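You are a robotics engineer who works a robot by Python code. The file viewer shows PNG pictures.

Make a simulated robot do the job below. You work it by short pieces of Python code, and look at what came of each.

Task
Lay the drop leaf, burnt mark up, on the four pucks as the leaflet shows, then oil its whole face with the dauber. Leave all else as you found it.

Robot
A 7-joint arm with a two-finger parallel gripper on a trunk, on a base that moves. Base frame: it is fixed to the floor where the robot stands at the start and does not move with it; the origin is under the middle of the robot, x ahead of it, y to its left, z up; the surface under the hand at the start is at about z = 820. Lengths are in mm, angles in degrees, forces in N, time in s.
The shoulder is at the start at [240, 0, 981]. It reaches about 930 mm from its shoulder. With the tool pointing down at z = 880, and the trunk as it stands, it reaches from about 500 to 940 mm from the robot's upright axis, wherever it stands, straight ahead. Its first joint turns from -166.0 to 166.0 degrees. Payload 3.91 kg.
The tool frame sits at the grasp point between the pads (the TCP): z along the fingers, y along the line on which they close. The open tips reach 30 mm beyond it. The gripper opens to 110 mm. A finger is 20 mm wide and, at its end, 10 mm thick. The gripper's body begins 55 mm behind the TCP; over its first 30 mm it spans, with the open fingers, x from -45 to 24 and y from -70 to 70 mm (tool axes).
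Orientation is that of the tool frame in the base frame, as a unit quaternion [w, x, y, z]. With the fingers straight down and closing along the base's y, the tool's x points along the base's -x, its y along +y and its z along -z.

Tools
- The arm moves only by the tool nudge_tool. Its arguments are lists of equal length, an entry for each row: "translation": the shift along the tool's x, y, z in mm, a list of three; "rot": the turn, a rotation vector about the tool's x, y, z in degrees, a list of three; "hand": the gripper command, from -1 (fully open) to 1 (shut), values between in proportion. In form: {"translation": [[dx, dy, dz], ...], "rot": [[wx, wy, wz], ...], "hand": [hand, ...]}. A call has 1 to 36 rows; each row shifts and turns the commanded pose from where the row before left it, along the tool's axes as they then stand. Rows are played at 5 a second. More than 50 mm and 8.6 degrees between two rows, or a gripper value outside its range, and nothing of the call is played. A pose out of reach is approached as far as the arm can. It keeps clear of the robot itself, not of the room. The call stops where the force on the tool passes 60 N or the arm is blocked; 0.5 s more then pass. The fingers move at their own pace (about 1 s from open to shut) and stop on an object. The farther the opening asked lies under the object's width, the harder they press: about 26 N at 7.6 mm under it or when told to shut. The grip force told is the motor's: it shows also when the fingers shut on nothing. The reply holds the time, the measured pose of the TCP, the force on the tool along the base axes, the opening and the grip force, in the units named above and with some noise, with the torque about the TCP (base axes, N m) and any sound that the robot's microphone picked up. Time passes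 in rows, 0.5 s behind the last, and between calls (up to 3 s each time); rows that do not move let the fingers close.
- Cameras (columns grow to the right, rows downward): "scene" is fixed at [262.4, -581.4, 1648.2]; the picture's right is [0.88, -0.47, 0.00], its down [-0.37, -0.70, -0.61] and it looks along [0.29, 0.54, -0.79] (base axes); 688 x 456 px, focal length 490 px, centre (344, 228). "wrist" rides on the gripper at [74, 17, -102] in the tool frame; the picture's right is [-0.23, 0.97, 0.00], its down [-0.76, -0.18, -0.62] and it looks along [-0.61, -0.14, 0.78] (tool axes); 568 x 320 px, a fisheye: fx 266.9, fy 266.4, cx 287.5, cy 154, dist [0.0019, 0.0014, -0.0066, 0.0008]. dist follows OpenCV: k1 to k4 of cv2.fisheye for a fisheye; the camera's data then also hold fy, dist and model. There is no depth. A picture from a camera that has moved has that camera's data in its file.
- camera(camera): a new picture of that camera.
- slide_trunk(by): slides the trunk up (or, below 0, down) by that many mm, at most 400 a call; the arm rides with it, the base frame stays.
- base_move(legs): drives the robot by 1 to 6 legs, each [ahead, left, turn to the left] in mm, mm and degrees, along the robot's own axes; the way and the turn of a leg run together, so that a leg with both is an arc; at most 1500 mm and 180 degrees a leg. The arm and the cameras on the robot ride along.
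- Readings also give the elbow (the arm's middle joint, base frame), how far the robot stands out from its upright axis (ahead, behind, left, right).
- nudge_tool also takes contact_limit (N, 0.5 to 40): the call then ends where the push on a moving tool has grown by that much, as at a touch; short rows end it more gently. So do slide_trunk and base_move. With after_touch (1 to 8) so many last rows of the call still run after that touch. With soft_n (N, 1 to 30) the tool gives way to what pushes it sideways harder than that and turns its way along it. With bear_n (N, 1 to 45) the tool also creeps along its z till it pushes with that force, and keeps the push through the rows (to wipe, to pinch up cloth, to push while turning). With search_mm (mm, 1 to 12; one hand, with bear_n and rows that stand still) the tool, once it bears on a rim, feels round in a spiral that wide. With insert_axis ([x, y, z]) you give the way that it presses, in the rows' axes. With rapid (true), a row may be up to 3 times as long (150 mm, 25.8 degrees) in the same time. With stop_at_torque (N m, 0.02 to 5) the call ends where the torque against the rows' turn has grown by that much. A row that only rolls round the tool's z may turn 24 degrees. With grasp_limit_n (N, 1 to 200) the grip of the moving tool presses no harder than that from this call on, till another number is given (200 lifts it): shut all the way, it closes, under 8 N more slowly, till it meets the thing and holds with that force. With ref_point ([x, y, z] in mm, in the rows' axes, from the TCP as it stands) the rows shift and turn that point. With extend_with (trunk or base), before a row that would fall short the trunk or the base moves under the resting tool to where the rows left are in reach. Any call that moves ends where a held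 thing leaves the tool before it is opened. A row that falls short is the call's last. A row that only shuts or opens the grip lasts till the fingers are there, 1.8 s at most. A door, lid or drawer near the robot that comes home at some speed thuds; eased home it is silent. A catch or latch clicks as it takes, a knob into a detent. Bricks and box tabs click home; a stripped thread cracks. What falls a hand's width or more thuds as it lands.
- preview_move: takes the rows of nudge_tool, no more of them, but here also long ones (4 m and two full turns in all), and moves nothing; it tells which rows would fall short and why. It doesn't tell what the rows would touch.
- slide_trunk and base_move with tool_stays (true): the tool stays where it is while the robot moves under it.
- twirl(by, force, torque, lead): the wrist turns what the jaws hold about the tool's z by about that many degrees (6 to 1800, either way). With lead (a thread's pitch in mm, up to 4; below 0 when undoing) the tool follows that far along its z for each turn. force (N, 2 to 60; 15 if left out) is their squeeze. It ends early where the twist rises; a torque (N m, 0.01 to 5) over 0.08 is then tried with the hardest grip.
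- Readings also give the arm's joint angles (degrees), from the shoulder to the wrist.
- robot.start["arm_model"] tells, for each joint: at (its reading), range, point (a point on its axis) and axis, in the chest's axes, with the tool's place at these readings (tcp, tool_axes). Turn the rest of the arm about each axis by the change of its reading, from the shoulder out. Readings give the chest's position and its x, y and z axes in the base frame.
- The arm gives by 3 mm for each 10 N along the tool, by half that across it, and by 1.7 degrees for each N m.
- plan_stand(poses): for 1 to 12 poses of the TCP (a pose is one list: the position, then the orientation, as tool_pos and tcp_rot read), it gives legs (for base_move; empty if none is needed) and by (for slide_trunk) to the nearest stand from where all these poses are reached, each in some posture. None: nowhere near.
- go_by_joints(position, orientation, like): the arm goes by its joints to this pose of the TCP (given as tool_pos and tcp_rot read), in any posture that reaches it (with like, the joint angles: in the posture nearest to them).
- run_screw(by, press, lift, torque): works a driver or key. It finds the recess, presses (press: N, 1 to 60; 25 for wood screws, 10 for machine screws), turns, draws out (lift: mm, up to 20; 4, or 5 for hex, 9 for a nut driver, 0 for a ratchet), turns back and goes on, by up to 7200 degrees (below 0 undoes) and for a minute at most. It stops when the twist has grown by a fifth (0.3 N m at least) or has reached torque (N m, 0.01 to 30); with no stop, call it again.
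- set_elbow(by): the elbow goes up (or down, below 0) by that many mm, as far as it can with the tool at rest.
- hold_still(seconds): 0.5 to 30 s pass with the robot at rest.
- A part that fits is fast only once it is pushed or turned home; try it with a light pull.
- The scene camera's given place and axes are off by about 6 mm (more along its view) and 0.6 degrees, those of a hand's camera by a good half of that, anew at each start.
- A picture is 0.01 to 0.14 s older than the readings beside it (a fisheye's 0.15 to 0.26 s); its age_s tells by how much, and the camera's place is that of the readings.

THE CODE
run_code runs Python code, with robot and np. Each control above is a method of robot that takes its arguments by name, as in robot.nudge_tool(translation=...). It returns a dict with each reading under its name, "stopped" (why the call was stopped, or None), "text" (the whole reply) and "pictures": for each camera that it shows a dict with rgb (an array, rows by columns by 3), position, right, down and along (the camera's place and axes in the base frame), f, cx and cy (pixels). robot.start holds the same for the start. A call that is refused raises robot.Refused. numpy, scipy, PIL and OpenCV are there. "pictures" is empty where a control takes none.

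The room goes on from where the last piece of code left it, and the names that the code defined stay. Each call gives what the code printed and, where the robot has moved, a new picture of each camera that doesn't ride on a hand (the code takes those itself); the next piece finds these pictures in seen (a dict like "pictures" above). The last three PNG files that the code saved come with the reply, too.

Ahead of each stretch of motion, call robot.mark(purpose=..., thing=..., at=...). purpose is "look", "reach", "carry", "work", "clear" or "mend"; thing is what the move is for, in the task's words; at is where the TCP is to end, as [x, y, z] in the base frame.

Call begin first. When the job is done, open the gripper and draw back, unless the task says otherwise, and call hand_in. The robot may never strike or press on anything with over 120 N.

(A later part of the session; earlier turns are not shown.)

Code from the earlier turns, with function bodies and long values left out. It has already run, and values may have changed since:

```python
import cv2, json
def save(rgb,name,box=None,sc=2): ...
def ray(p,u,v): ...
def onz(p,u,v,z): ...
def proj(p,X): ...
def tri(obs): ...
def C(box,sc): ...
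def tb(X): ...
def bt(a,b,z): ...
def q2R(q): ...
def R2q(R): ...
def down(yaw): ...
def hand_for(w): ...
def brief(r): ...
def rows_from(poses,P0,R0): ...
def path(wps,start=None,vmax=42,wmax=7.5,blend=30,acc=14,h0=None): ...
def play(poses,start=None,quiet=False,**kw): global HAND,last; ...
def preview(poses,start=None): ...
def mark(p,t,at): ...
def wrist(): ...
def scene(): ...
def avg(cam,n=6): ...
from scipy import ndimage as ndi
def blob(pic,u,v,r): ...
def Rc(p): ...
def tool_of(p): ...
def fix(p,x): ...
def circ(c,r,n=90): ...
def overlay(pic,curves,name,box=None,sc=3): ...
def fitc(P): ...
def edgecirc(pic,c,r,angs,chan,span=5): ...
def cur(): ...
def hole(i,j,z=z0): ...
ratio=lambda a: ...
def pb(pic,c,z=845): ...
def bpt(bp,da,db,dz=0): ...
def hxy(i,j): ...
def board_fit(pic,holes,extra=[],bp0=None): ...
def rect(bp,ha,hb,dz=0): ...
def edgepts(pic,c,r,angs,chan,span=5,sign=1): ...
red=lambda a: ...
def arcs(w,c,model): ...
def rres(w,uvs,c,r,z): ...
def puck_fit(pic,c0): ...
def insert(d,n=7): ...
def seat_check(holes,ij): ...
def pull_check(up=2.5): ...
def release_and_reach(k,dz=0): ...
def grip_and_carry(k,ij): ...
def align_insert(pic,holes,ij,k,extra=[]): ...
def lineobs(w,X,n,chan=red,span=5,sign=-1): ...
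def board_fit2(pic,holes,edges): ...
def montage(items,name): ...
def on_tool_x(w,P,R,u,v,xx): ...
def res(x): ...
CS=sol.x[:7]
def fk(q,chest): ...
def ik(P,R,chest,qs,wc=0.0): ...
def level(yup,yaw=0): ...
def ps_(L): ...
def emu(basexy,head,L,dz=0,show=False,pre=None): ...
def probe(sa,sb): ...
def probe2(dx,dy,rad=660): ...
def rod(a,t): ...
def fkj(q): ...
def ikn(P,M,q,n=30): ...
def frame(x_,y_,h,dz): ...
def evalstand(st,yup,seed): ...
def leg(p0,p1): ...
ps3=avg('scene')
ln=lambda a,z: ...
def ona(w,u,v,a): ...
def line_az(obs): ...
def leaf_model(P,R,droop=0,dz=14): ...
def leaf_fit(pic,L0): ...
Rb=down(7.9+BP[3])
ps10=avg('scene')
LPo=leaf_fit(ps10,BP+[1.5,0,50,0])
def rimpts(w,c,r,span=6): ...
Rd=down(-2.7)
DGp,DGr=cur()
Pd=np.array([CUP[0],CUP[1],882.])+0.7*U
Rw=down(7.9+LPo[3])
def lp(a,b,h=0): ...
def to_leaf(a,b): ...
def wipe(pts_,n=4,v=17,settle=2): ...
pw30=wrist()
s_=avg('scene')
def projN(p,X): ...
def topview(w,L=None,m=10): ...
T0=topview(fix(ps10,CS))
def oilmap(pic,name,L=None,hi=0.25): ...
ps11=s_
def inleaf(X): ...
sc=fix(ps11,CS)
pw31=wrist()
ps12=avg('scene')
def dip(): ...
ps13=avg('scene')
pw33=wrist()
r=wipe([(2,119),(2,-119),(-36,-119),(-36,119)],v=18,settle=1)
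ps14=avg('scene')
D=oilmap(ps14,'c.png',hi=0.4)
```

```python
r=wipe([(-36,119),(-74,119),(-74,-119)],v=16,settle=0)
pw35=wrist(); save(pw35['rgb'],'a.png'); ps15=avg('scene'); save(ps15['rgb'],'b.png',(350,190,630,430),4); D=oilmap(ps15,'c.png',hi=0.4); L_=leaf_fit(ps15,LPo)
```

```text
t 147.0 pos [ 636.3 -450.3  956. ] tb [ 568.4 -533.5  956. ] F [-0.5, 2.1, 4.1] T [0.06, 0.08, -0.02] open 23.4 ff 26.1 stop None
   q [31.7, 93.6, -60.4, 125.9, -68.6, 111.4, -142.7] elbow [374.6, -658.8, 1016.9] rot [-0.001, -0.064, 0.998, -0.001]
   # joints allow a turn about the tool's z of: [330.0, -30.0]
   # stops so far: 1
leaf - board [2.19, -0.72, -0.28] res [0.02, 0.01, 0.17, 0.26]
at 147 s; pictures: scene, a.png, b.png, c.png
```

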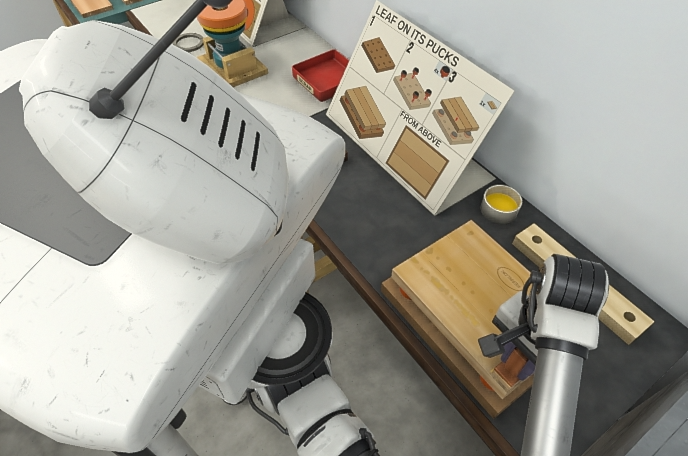

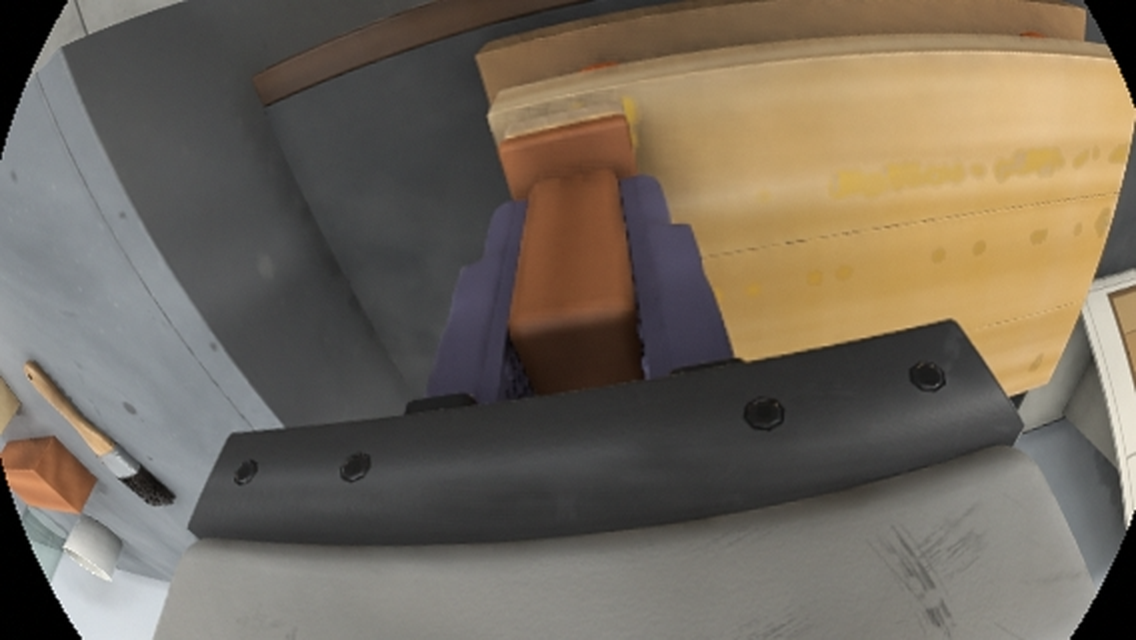

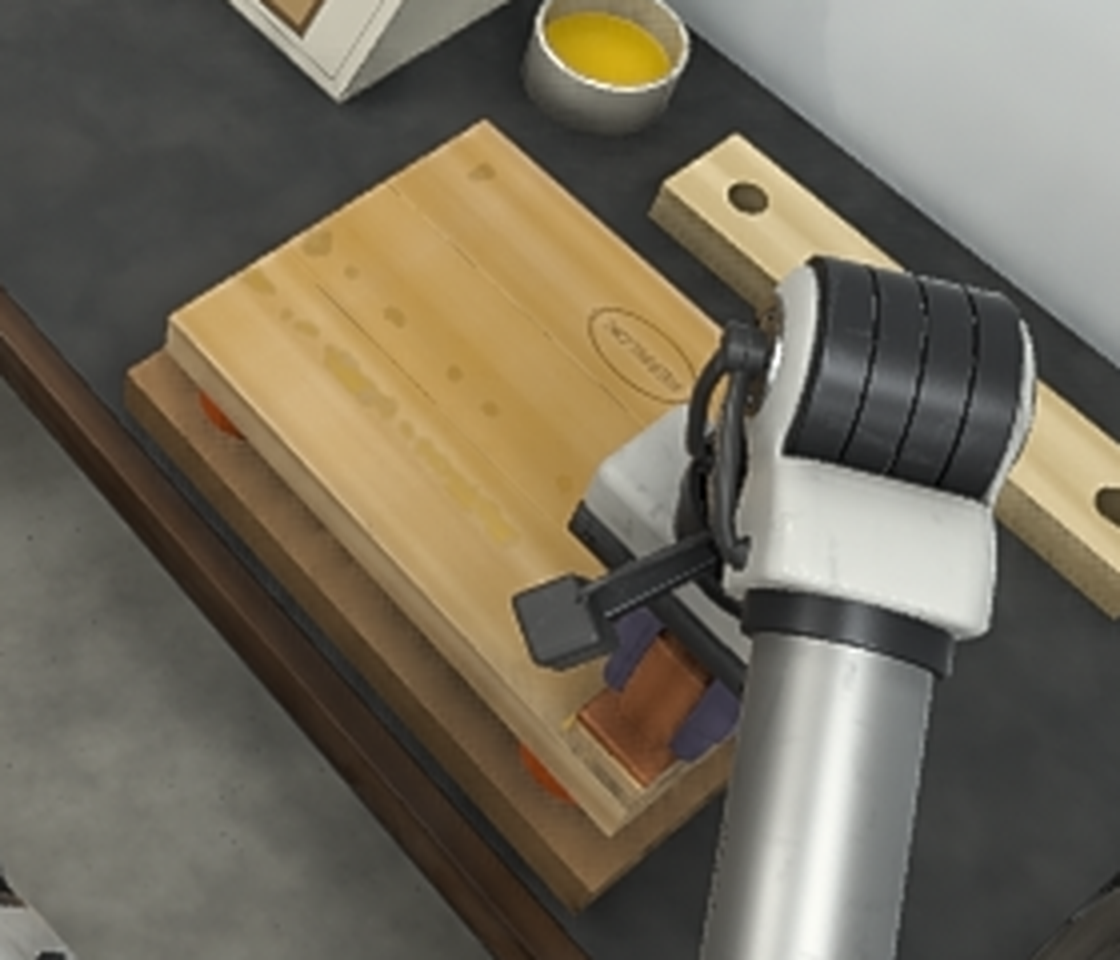

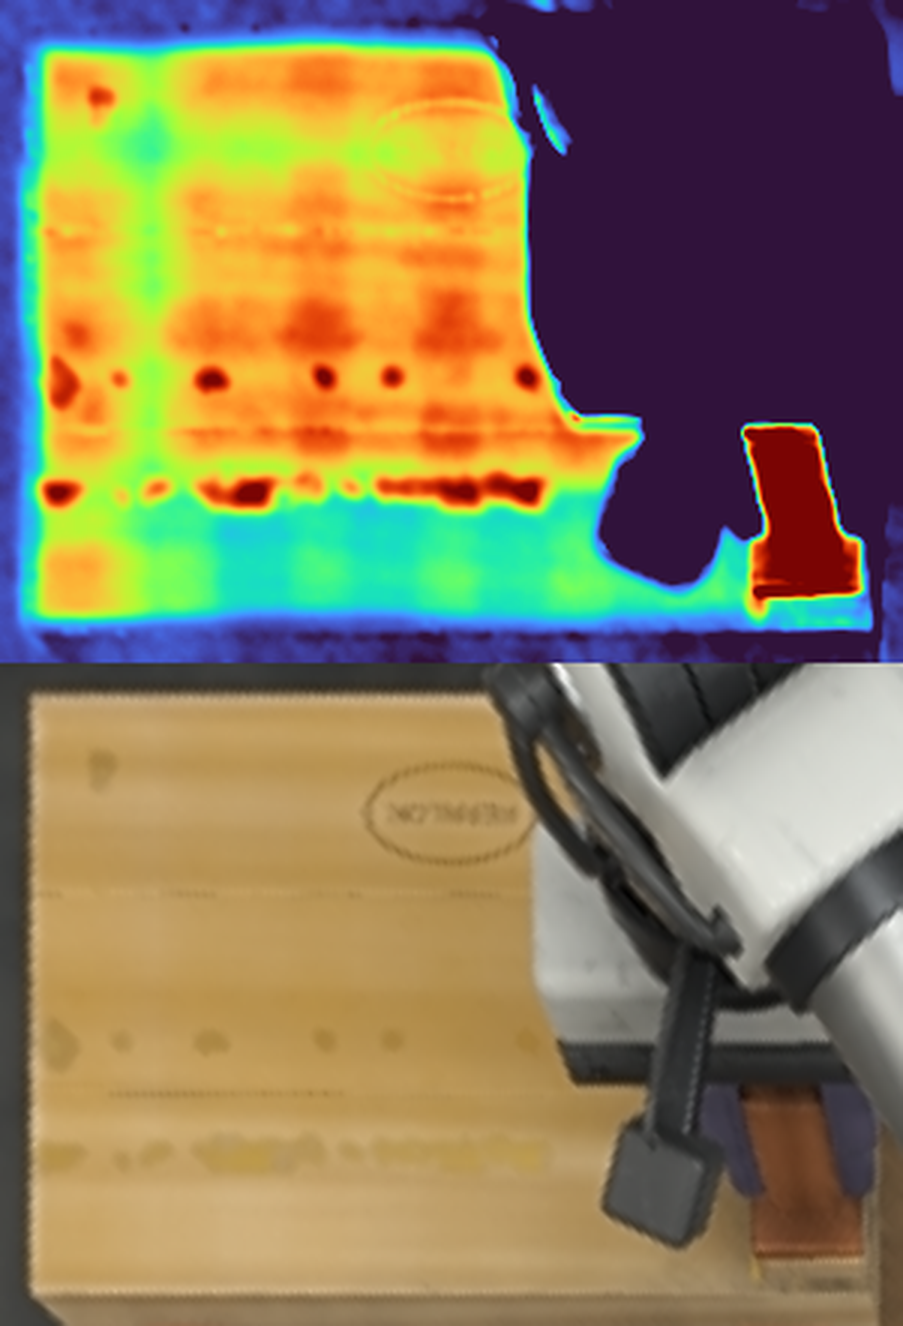

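```python
def cells(pic,L=None):
    T=topview(fix(pic,CS),L); out=np.zeros((4,6)); y=lambda t:np.log((t[...,0]+1)/(t[...,2]+1)); D=y(T)-y(T0)
    for i,a in enumerate((18,77,127,183)):
        for j,b in enumerate((14,72,119,162,208,264)):
            out[i,j]=np.median(D[10+a-5:10+a+6,10+b-5:10+b+6])
    return out
np.set_printoptions(precision=3)
for p in (ps11,ps12,ps13,ps14,ps15): print(cells(p))
np.set_printoptions(precision=1)
```

```text
[[ 0.134  0.305  0.133  0.136  0.144  0.595]
 [ 0.003  0.002  0.001  0.003  0.012  0.02 ]
 [ 0.006  0.001 -0.002  0.003  0.006  0.016]
 [ 0.001  0.001  0.     0.     0.003  0.008]]
[[ 0.272  0.286  0.261  0.124 -0.408 -0.404]
 [ 0.073  0.17   0.317  0.153  0.187 -0.497]
 [ 0.015  0.009  0.012  0.019  0.027  0.023]
 [ 0.005  0.004  0.006  0.01   0.009 -0.462]]
[[ 0.298  0.304 -0.375 -0.436 -0.415  0.267]
 [ 0.101  0.134 -0.382 -0.43  -0.462  0.099]
 [ 0.01   0.015 -0.455 -0.441 -0.489 -0.009]
 [ 0.006  0.01  -0.357 -0.429 -0.007 -0.016]]
[[-0.325 -0.392 -0.409 -0.421 -0.406 -0.273]
 [-0.401  0.254  0.242 -0.399 -0.444 -0.5  ]
 [ 0.525  0.277  0.275  0.273  0.273 -0.529]
 [ 0.024  0.006  0.009  0.012  0.015 -0.246]]
[[ 0.279  0.273  0.271 -0.026 -0.441 -0.411]
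 [ 0.266  0.258  0.262  0.257 -0.397 -0.535]
 [ 0.281  0.281  0.274  0.274 -0.487 -0.561]
 [ 0.263  0.109  0.119  0.127  0.003  0.466]]
at 147 s; pictures: none, as the robot has not moved
```

```python
r=wipe([(-74,-119),(-74,112)],v=16,settle=0)
pw36=wrist(); save(pw36['rgb'],'a.png'); ps16=avg('scene'); D=oilmap(ps16,'c.png',hi=0.4); print(cells(ps16).round(3).tolist())
```

```text
t 150.6 pos [ 608.  -221.3  955.6] tb [ 571.8 -302.8  955.6] F [0.1, -1.9, 3.3] T [0.01, 0.02, 0.04] open 23.4 ff 25.9 stop None
   q [2.7, 108.4, -62.6, 133.7, -57.8, 96.0, -104.8] elbow [532.6, -568.9, 1103.3] rot [-0.001, -0.063, 0.998, -0.003]
   # joints allow a turn about the tool's z of: [280.0, -70.0]
   # stops so far: 1
[[-0.437, -0.432, -0.452, -0.421, -0.42, 0.269], [-0.404, 0.215, -0.373, -0.421, -0.461, -0.497], [-0.482, 0.271, 0.253, 0.248, -0.45, -0.534], [0.471, 0.296, 0.308, 0.297, 0.275, 0.285]]
at 151 s; pictures: scene, a.png, c.png
```

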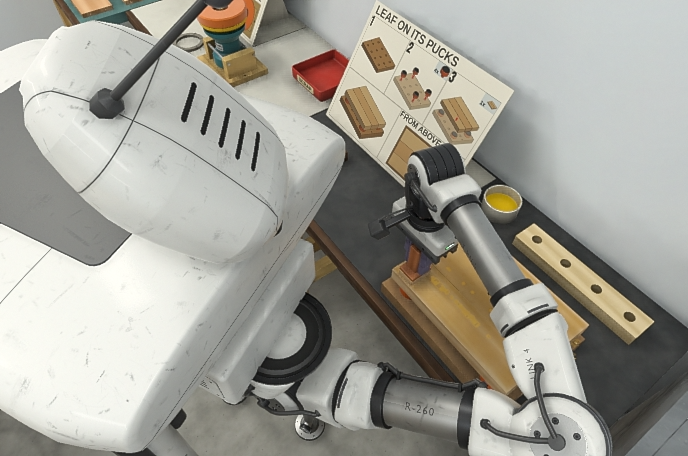

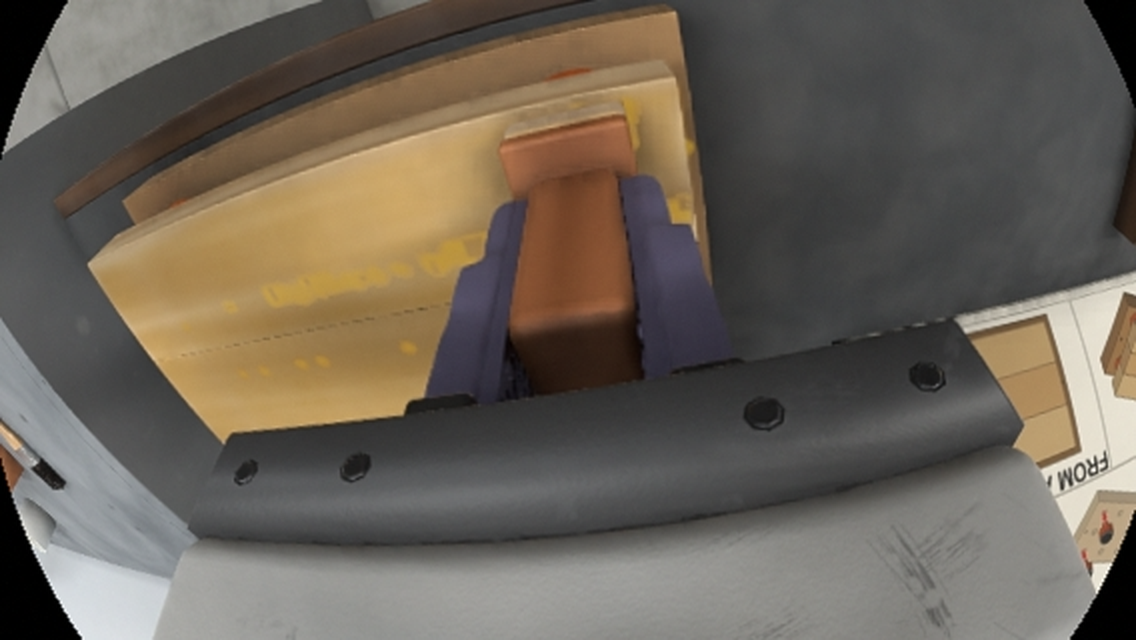

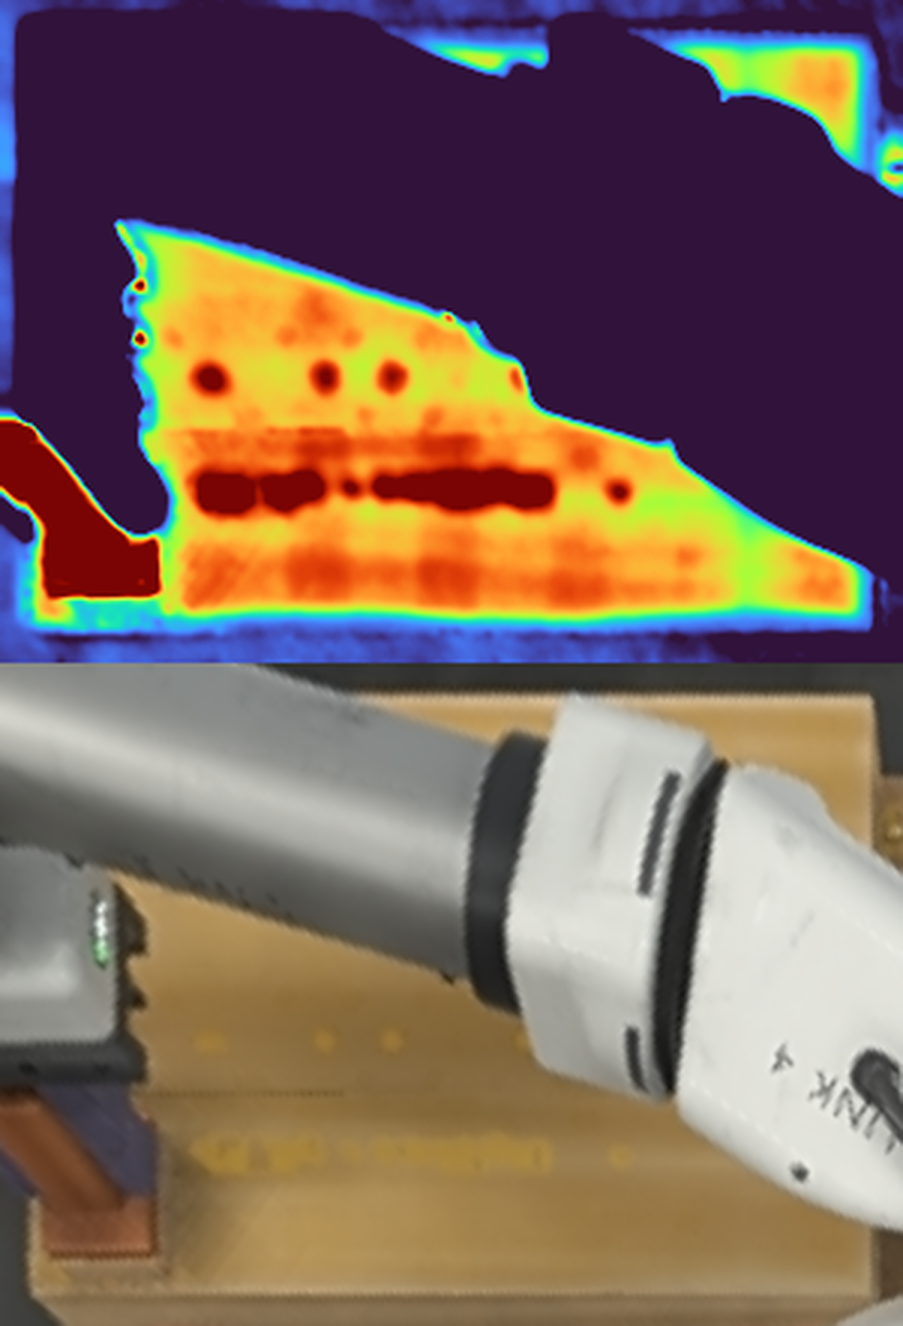

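```python
P,R=cur(); Ph=np.array([DGp[0],DGp[1],945])
mark('carry','dauber',DGp)
pp=path([(P+[0,0,24],Rw,1),(np.array([DGp[0],DGp[1],980]),Rd,1),(Ph,Rd,1)],start=(P-[0,0,1.6],R),blend=16,acc=7,vmax=40)
r=play(pp,start=(P-[0,0,1.6],R))
pw37=wrist(); save(pw37['rgb'],'a.png'); ps17=avg('scene'); save(ps17['rgb'],'b.png',(350,170,670,430),4); D=oilmap(ps17,'c.png',hi=0.4); print(cells(ps17).round(3).tolist()); L_=leaf_fit(ps17,LPo)
```

```text
t 154.0 pos [ 785.8 -514.5  944.5] tb [ 707.6 -617.6  944.5] F [-0.1, -0.5, -0.1] T [-0.01, 0.02, -0.03] open 23.4 ff 26.3 stop None
   q [19.3, 102.6, -76.1, 95.5, -75.6, 102.4, -152.6] elbow [453.2, -630.7, 1062.8] rot [-0.002, 0.023, 1.0, 0.002]
   # joints allow a turn about the tool's z of: [330.0, -20.0]
   # stops so far: 1
[[0.275, 0.275, 0.274, 0.271, 0.272, 0.274], [0.268, 0.26, 0.262, 0.27, 0.267, 0.264], [0.283, 0.28, 0.275, 0.274, 0.262, 0.259], [0.263, 0.274, 0.298, 0.293, 0.27, 0.275]]
leaf - board [2.22, -0.86, -0.26] res [-0.05, 0.27, 0.52, -0.04]
at 154 s; pictures: scene, a.png, b.png, c.png
```

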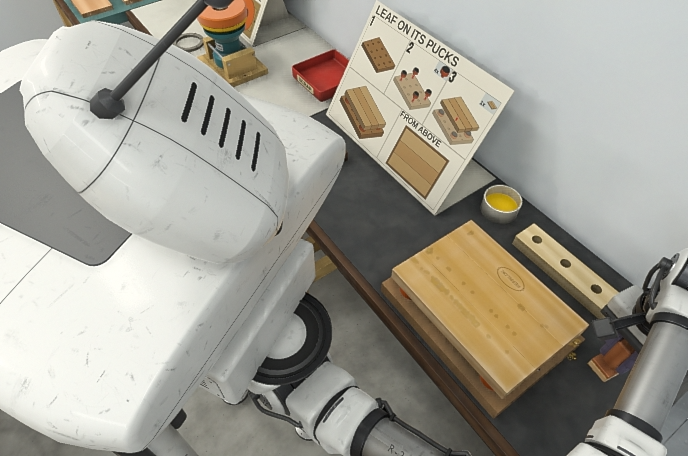

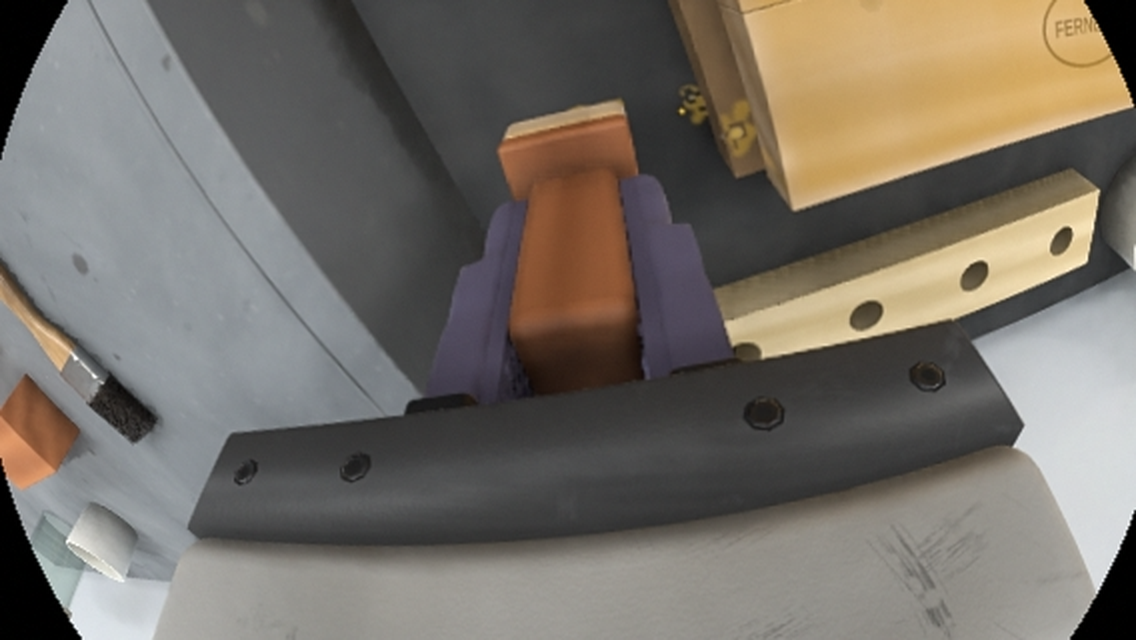

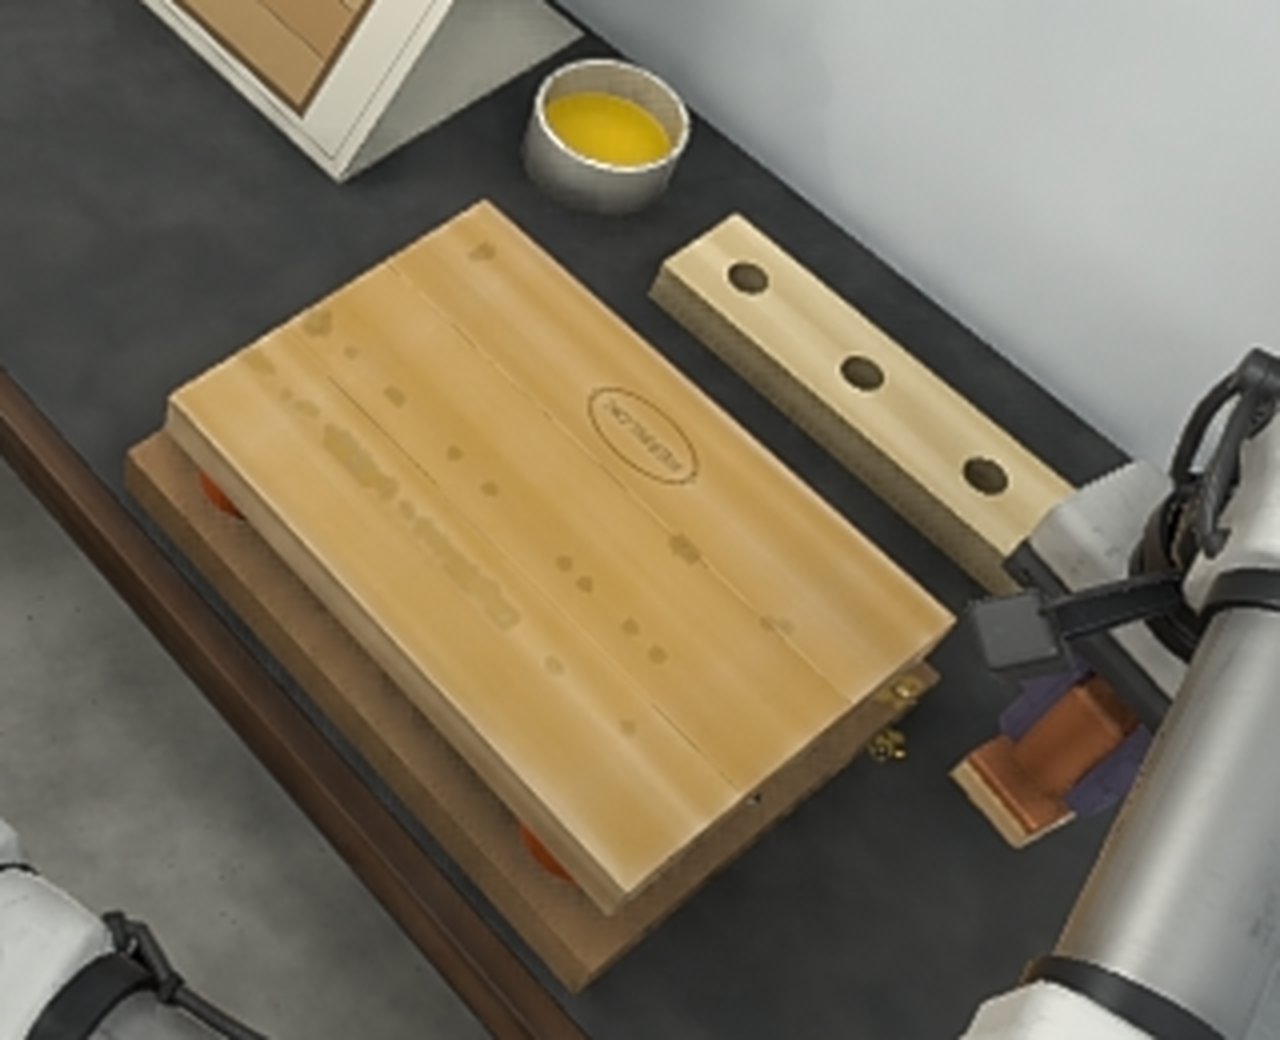

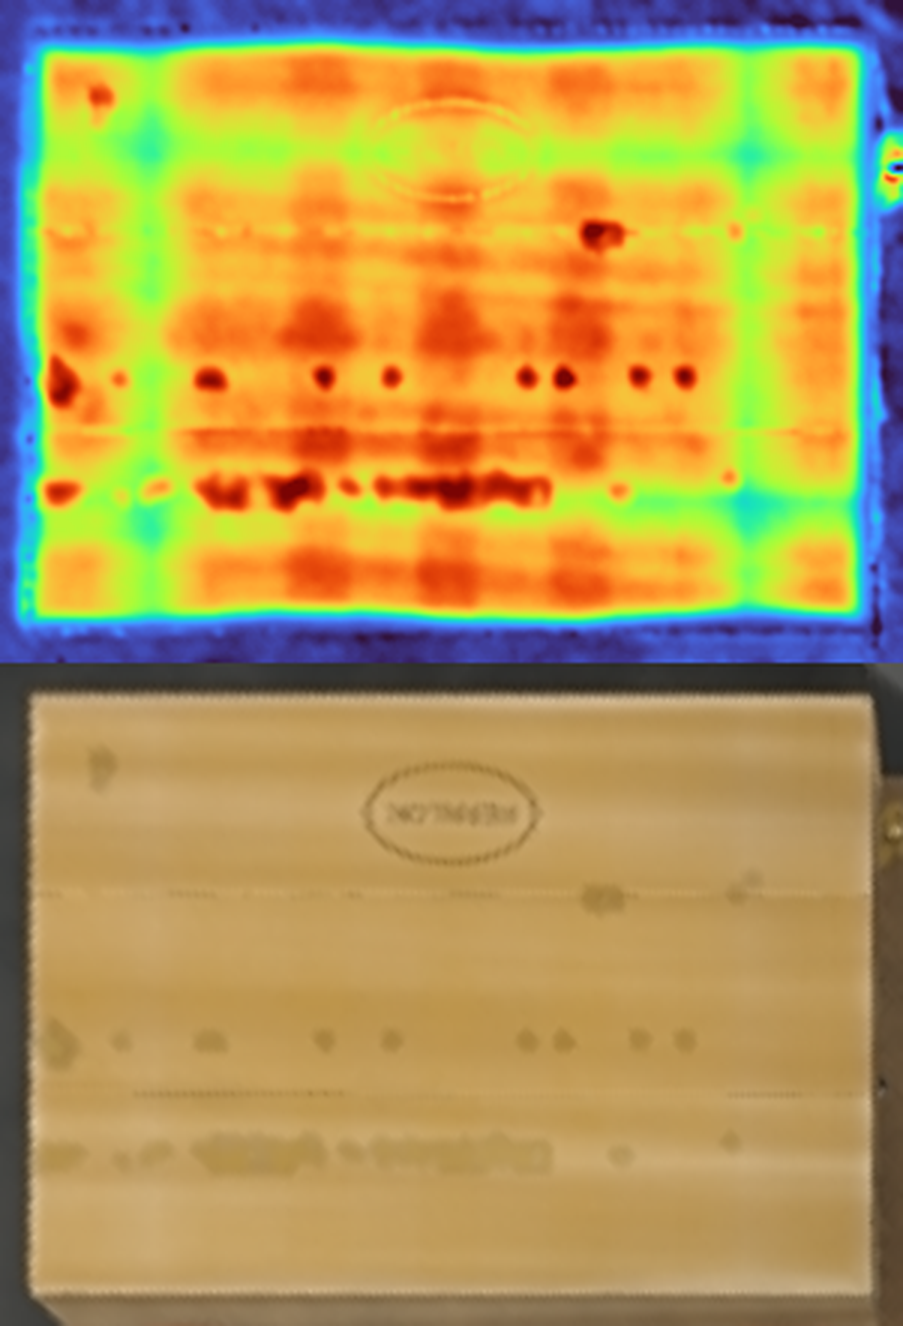

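```python
Pf=bt(706.9,-616.9,875.0)
mark('carry','dauber',Pf)
r=play(path([(Pf,Rd,1)],vmax=20,acc=5))
P,R=cur()
mark('clear','dauber',P+[0,0,125])
HF=hand_for(52)
r=play([(P,R,HF)]*2+path([(P+[0,0,70],Rd,HF),(P+[0,0,125],Rd,-1)],start=(P,R),h0=HF,acc=10))
pw38=wrist(); save(pw38['rgb'],'a.png'); ps18=avg('scene'); L_=leaf_fit(ps18,LPo); print(cells(ps18).round(2).tolist())
montage([(ps3['rgb'],(320,0,688,430),2),(ps18['rgb'],(320,0,688,430),2)],'b.png')
```

```text
t 155.7 pos [ 786.2 -512.   876. ] tb [ 708.4 -615.2  876. ] F [0.7, -1.2, 1.8] T [-0.02, 0.02, -0.01] open 23.4 ff 25.7 stop None
   q [20.6, 97.6, -81.3, 100.4, -81.1, 96.9, -151.0] elbow [450.8, -641.5, 1027.3] rot [0.002, 0.024, 1.0, -0.001]
   # joints allow a turn about the tool's z of: [330.0, -20.0]
   # stops so far: 1
t 158.3 pos [ 784.8 -514.  1000.1] tb [ 706.7 -617.  1000.1] F [0.1, 0.7, -0.6] T [0.0, 0.02, 0.0] open 109.9 ff 0.0 stop None
   q [18.3, 106.8, -72.4, 91.1, -72.0, 106.5, -153.8] elbow [459.3, -616.7, 1090.8] rot [0.001, 0.023, 1.0, 0.001]
   # joints allow a turn about the tool's z of: [330.0, -20.0]
   # stops so far: 1
leaf - board [2.22, -0.84, -0.26] res [-0.05, 0.24, 0.49, -0.05]
[[0.28, 0.28, 0.27, 0.27, 0.27, 0.28], [0.26, 0.26, 0.26, 0.27, 0.27, 0.27], [0.28, 0.28, 0.28, 0.27, 0.26, 0.26], [0.26, 0.27, 0.3, 0.29, 0.27, 0.27]]
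at 158 s; pictures: scene, a.png, b.png
```

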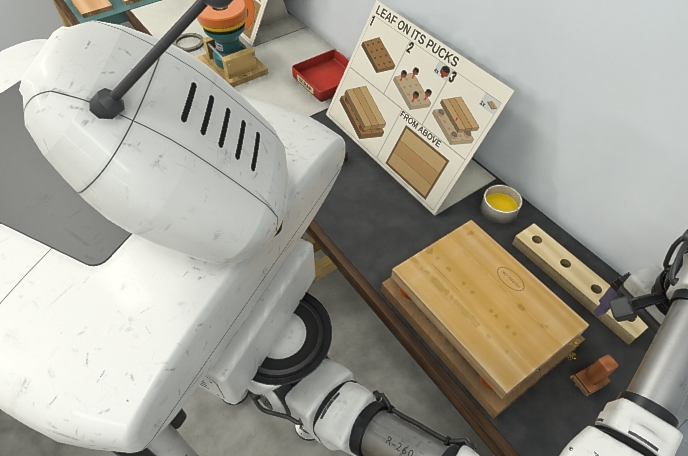

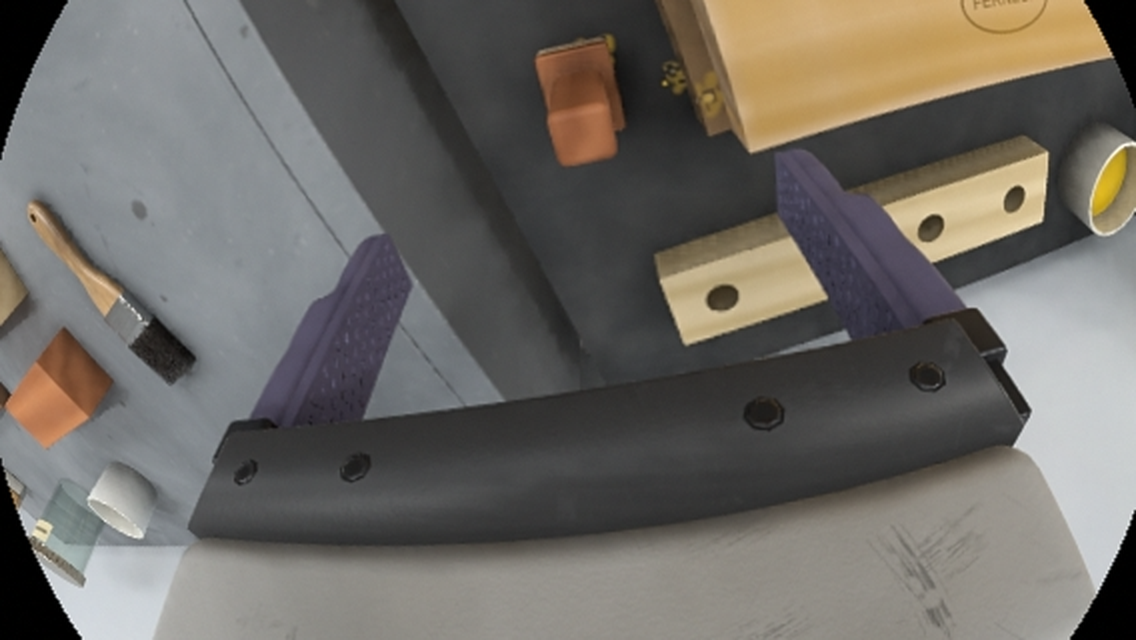

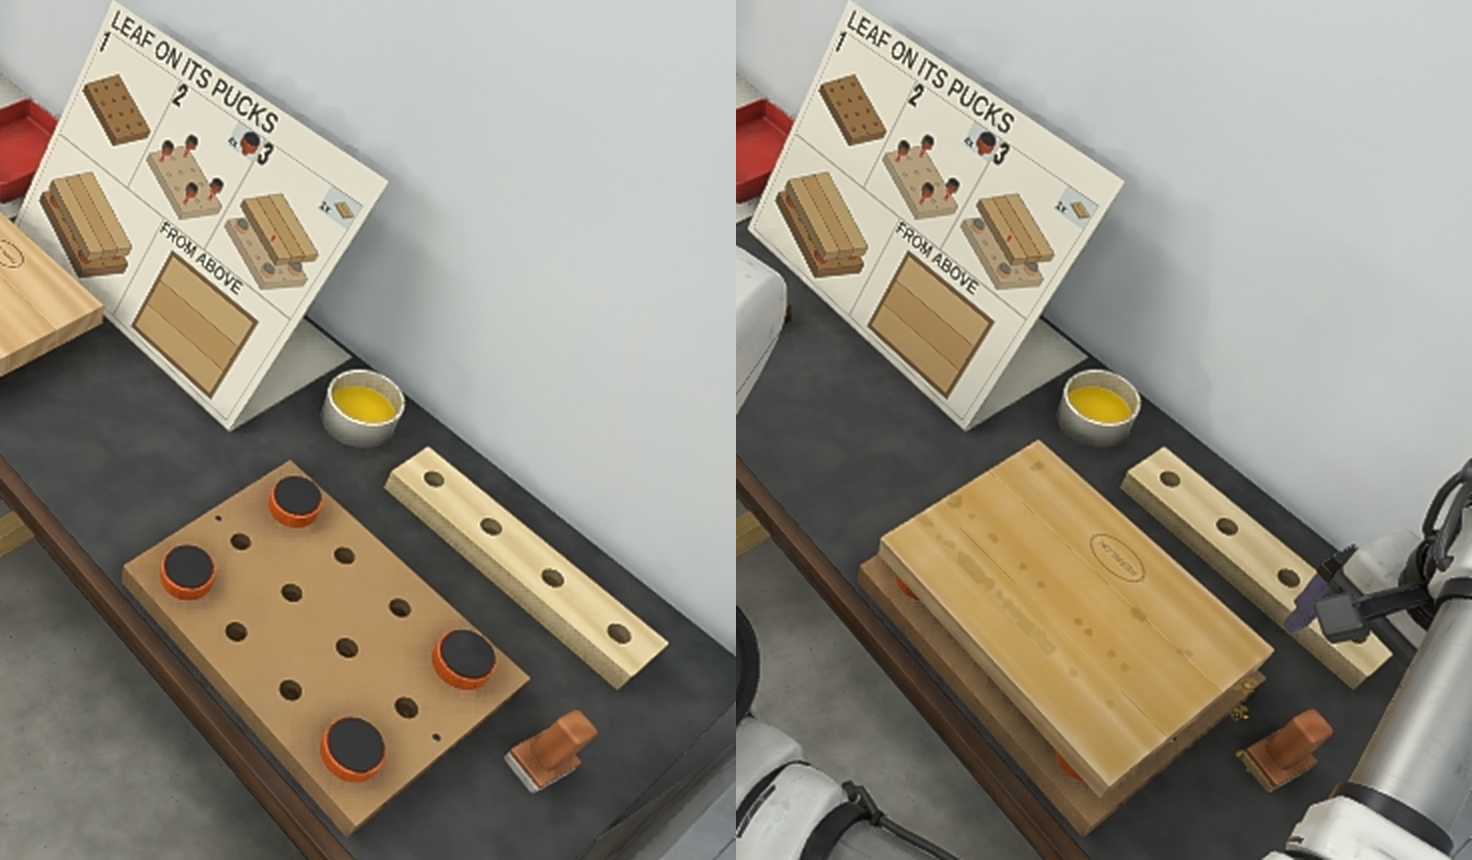

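Request:
hand_in()

```text
Handed in.
```

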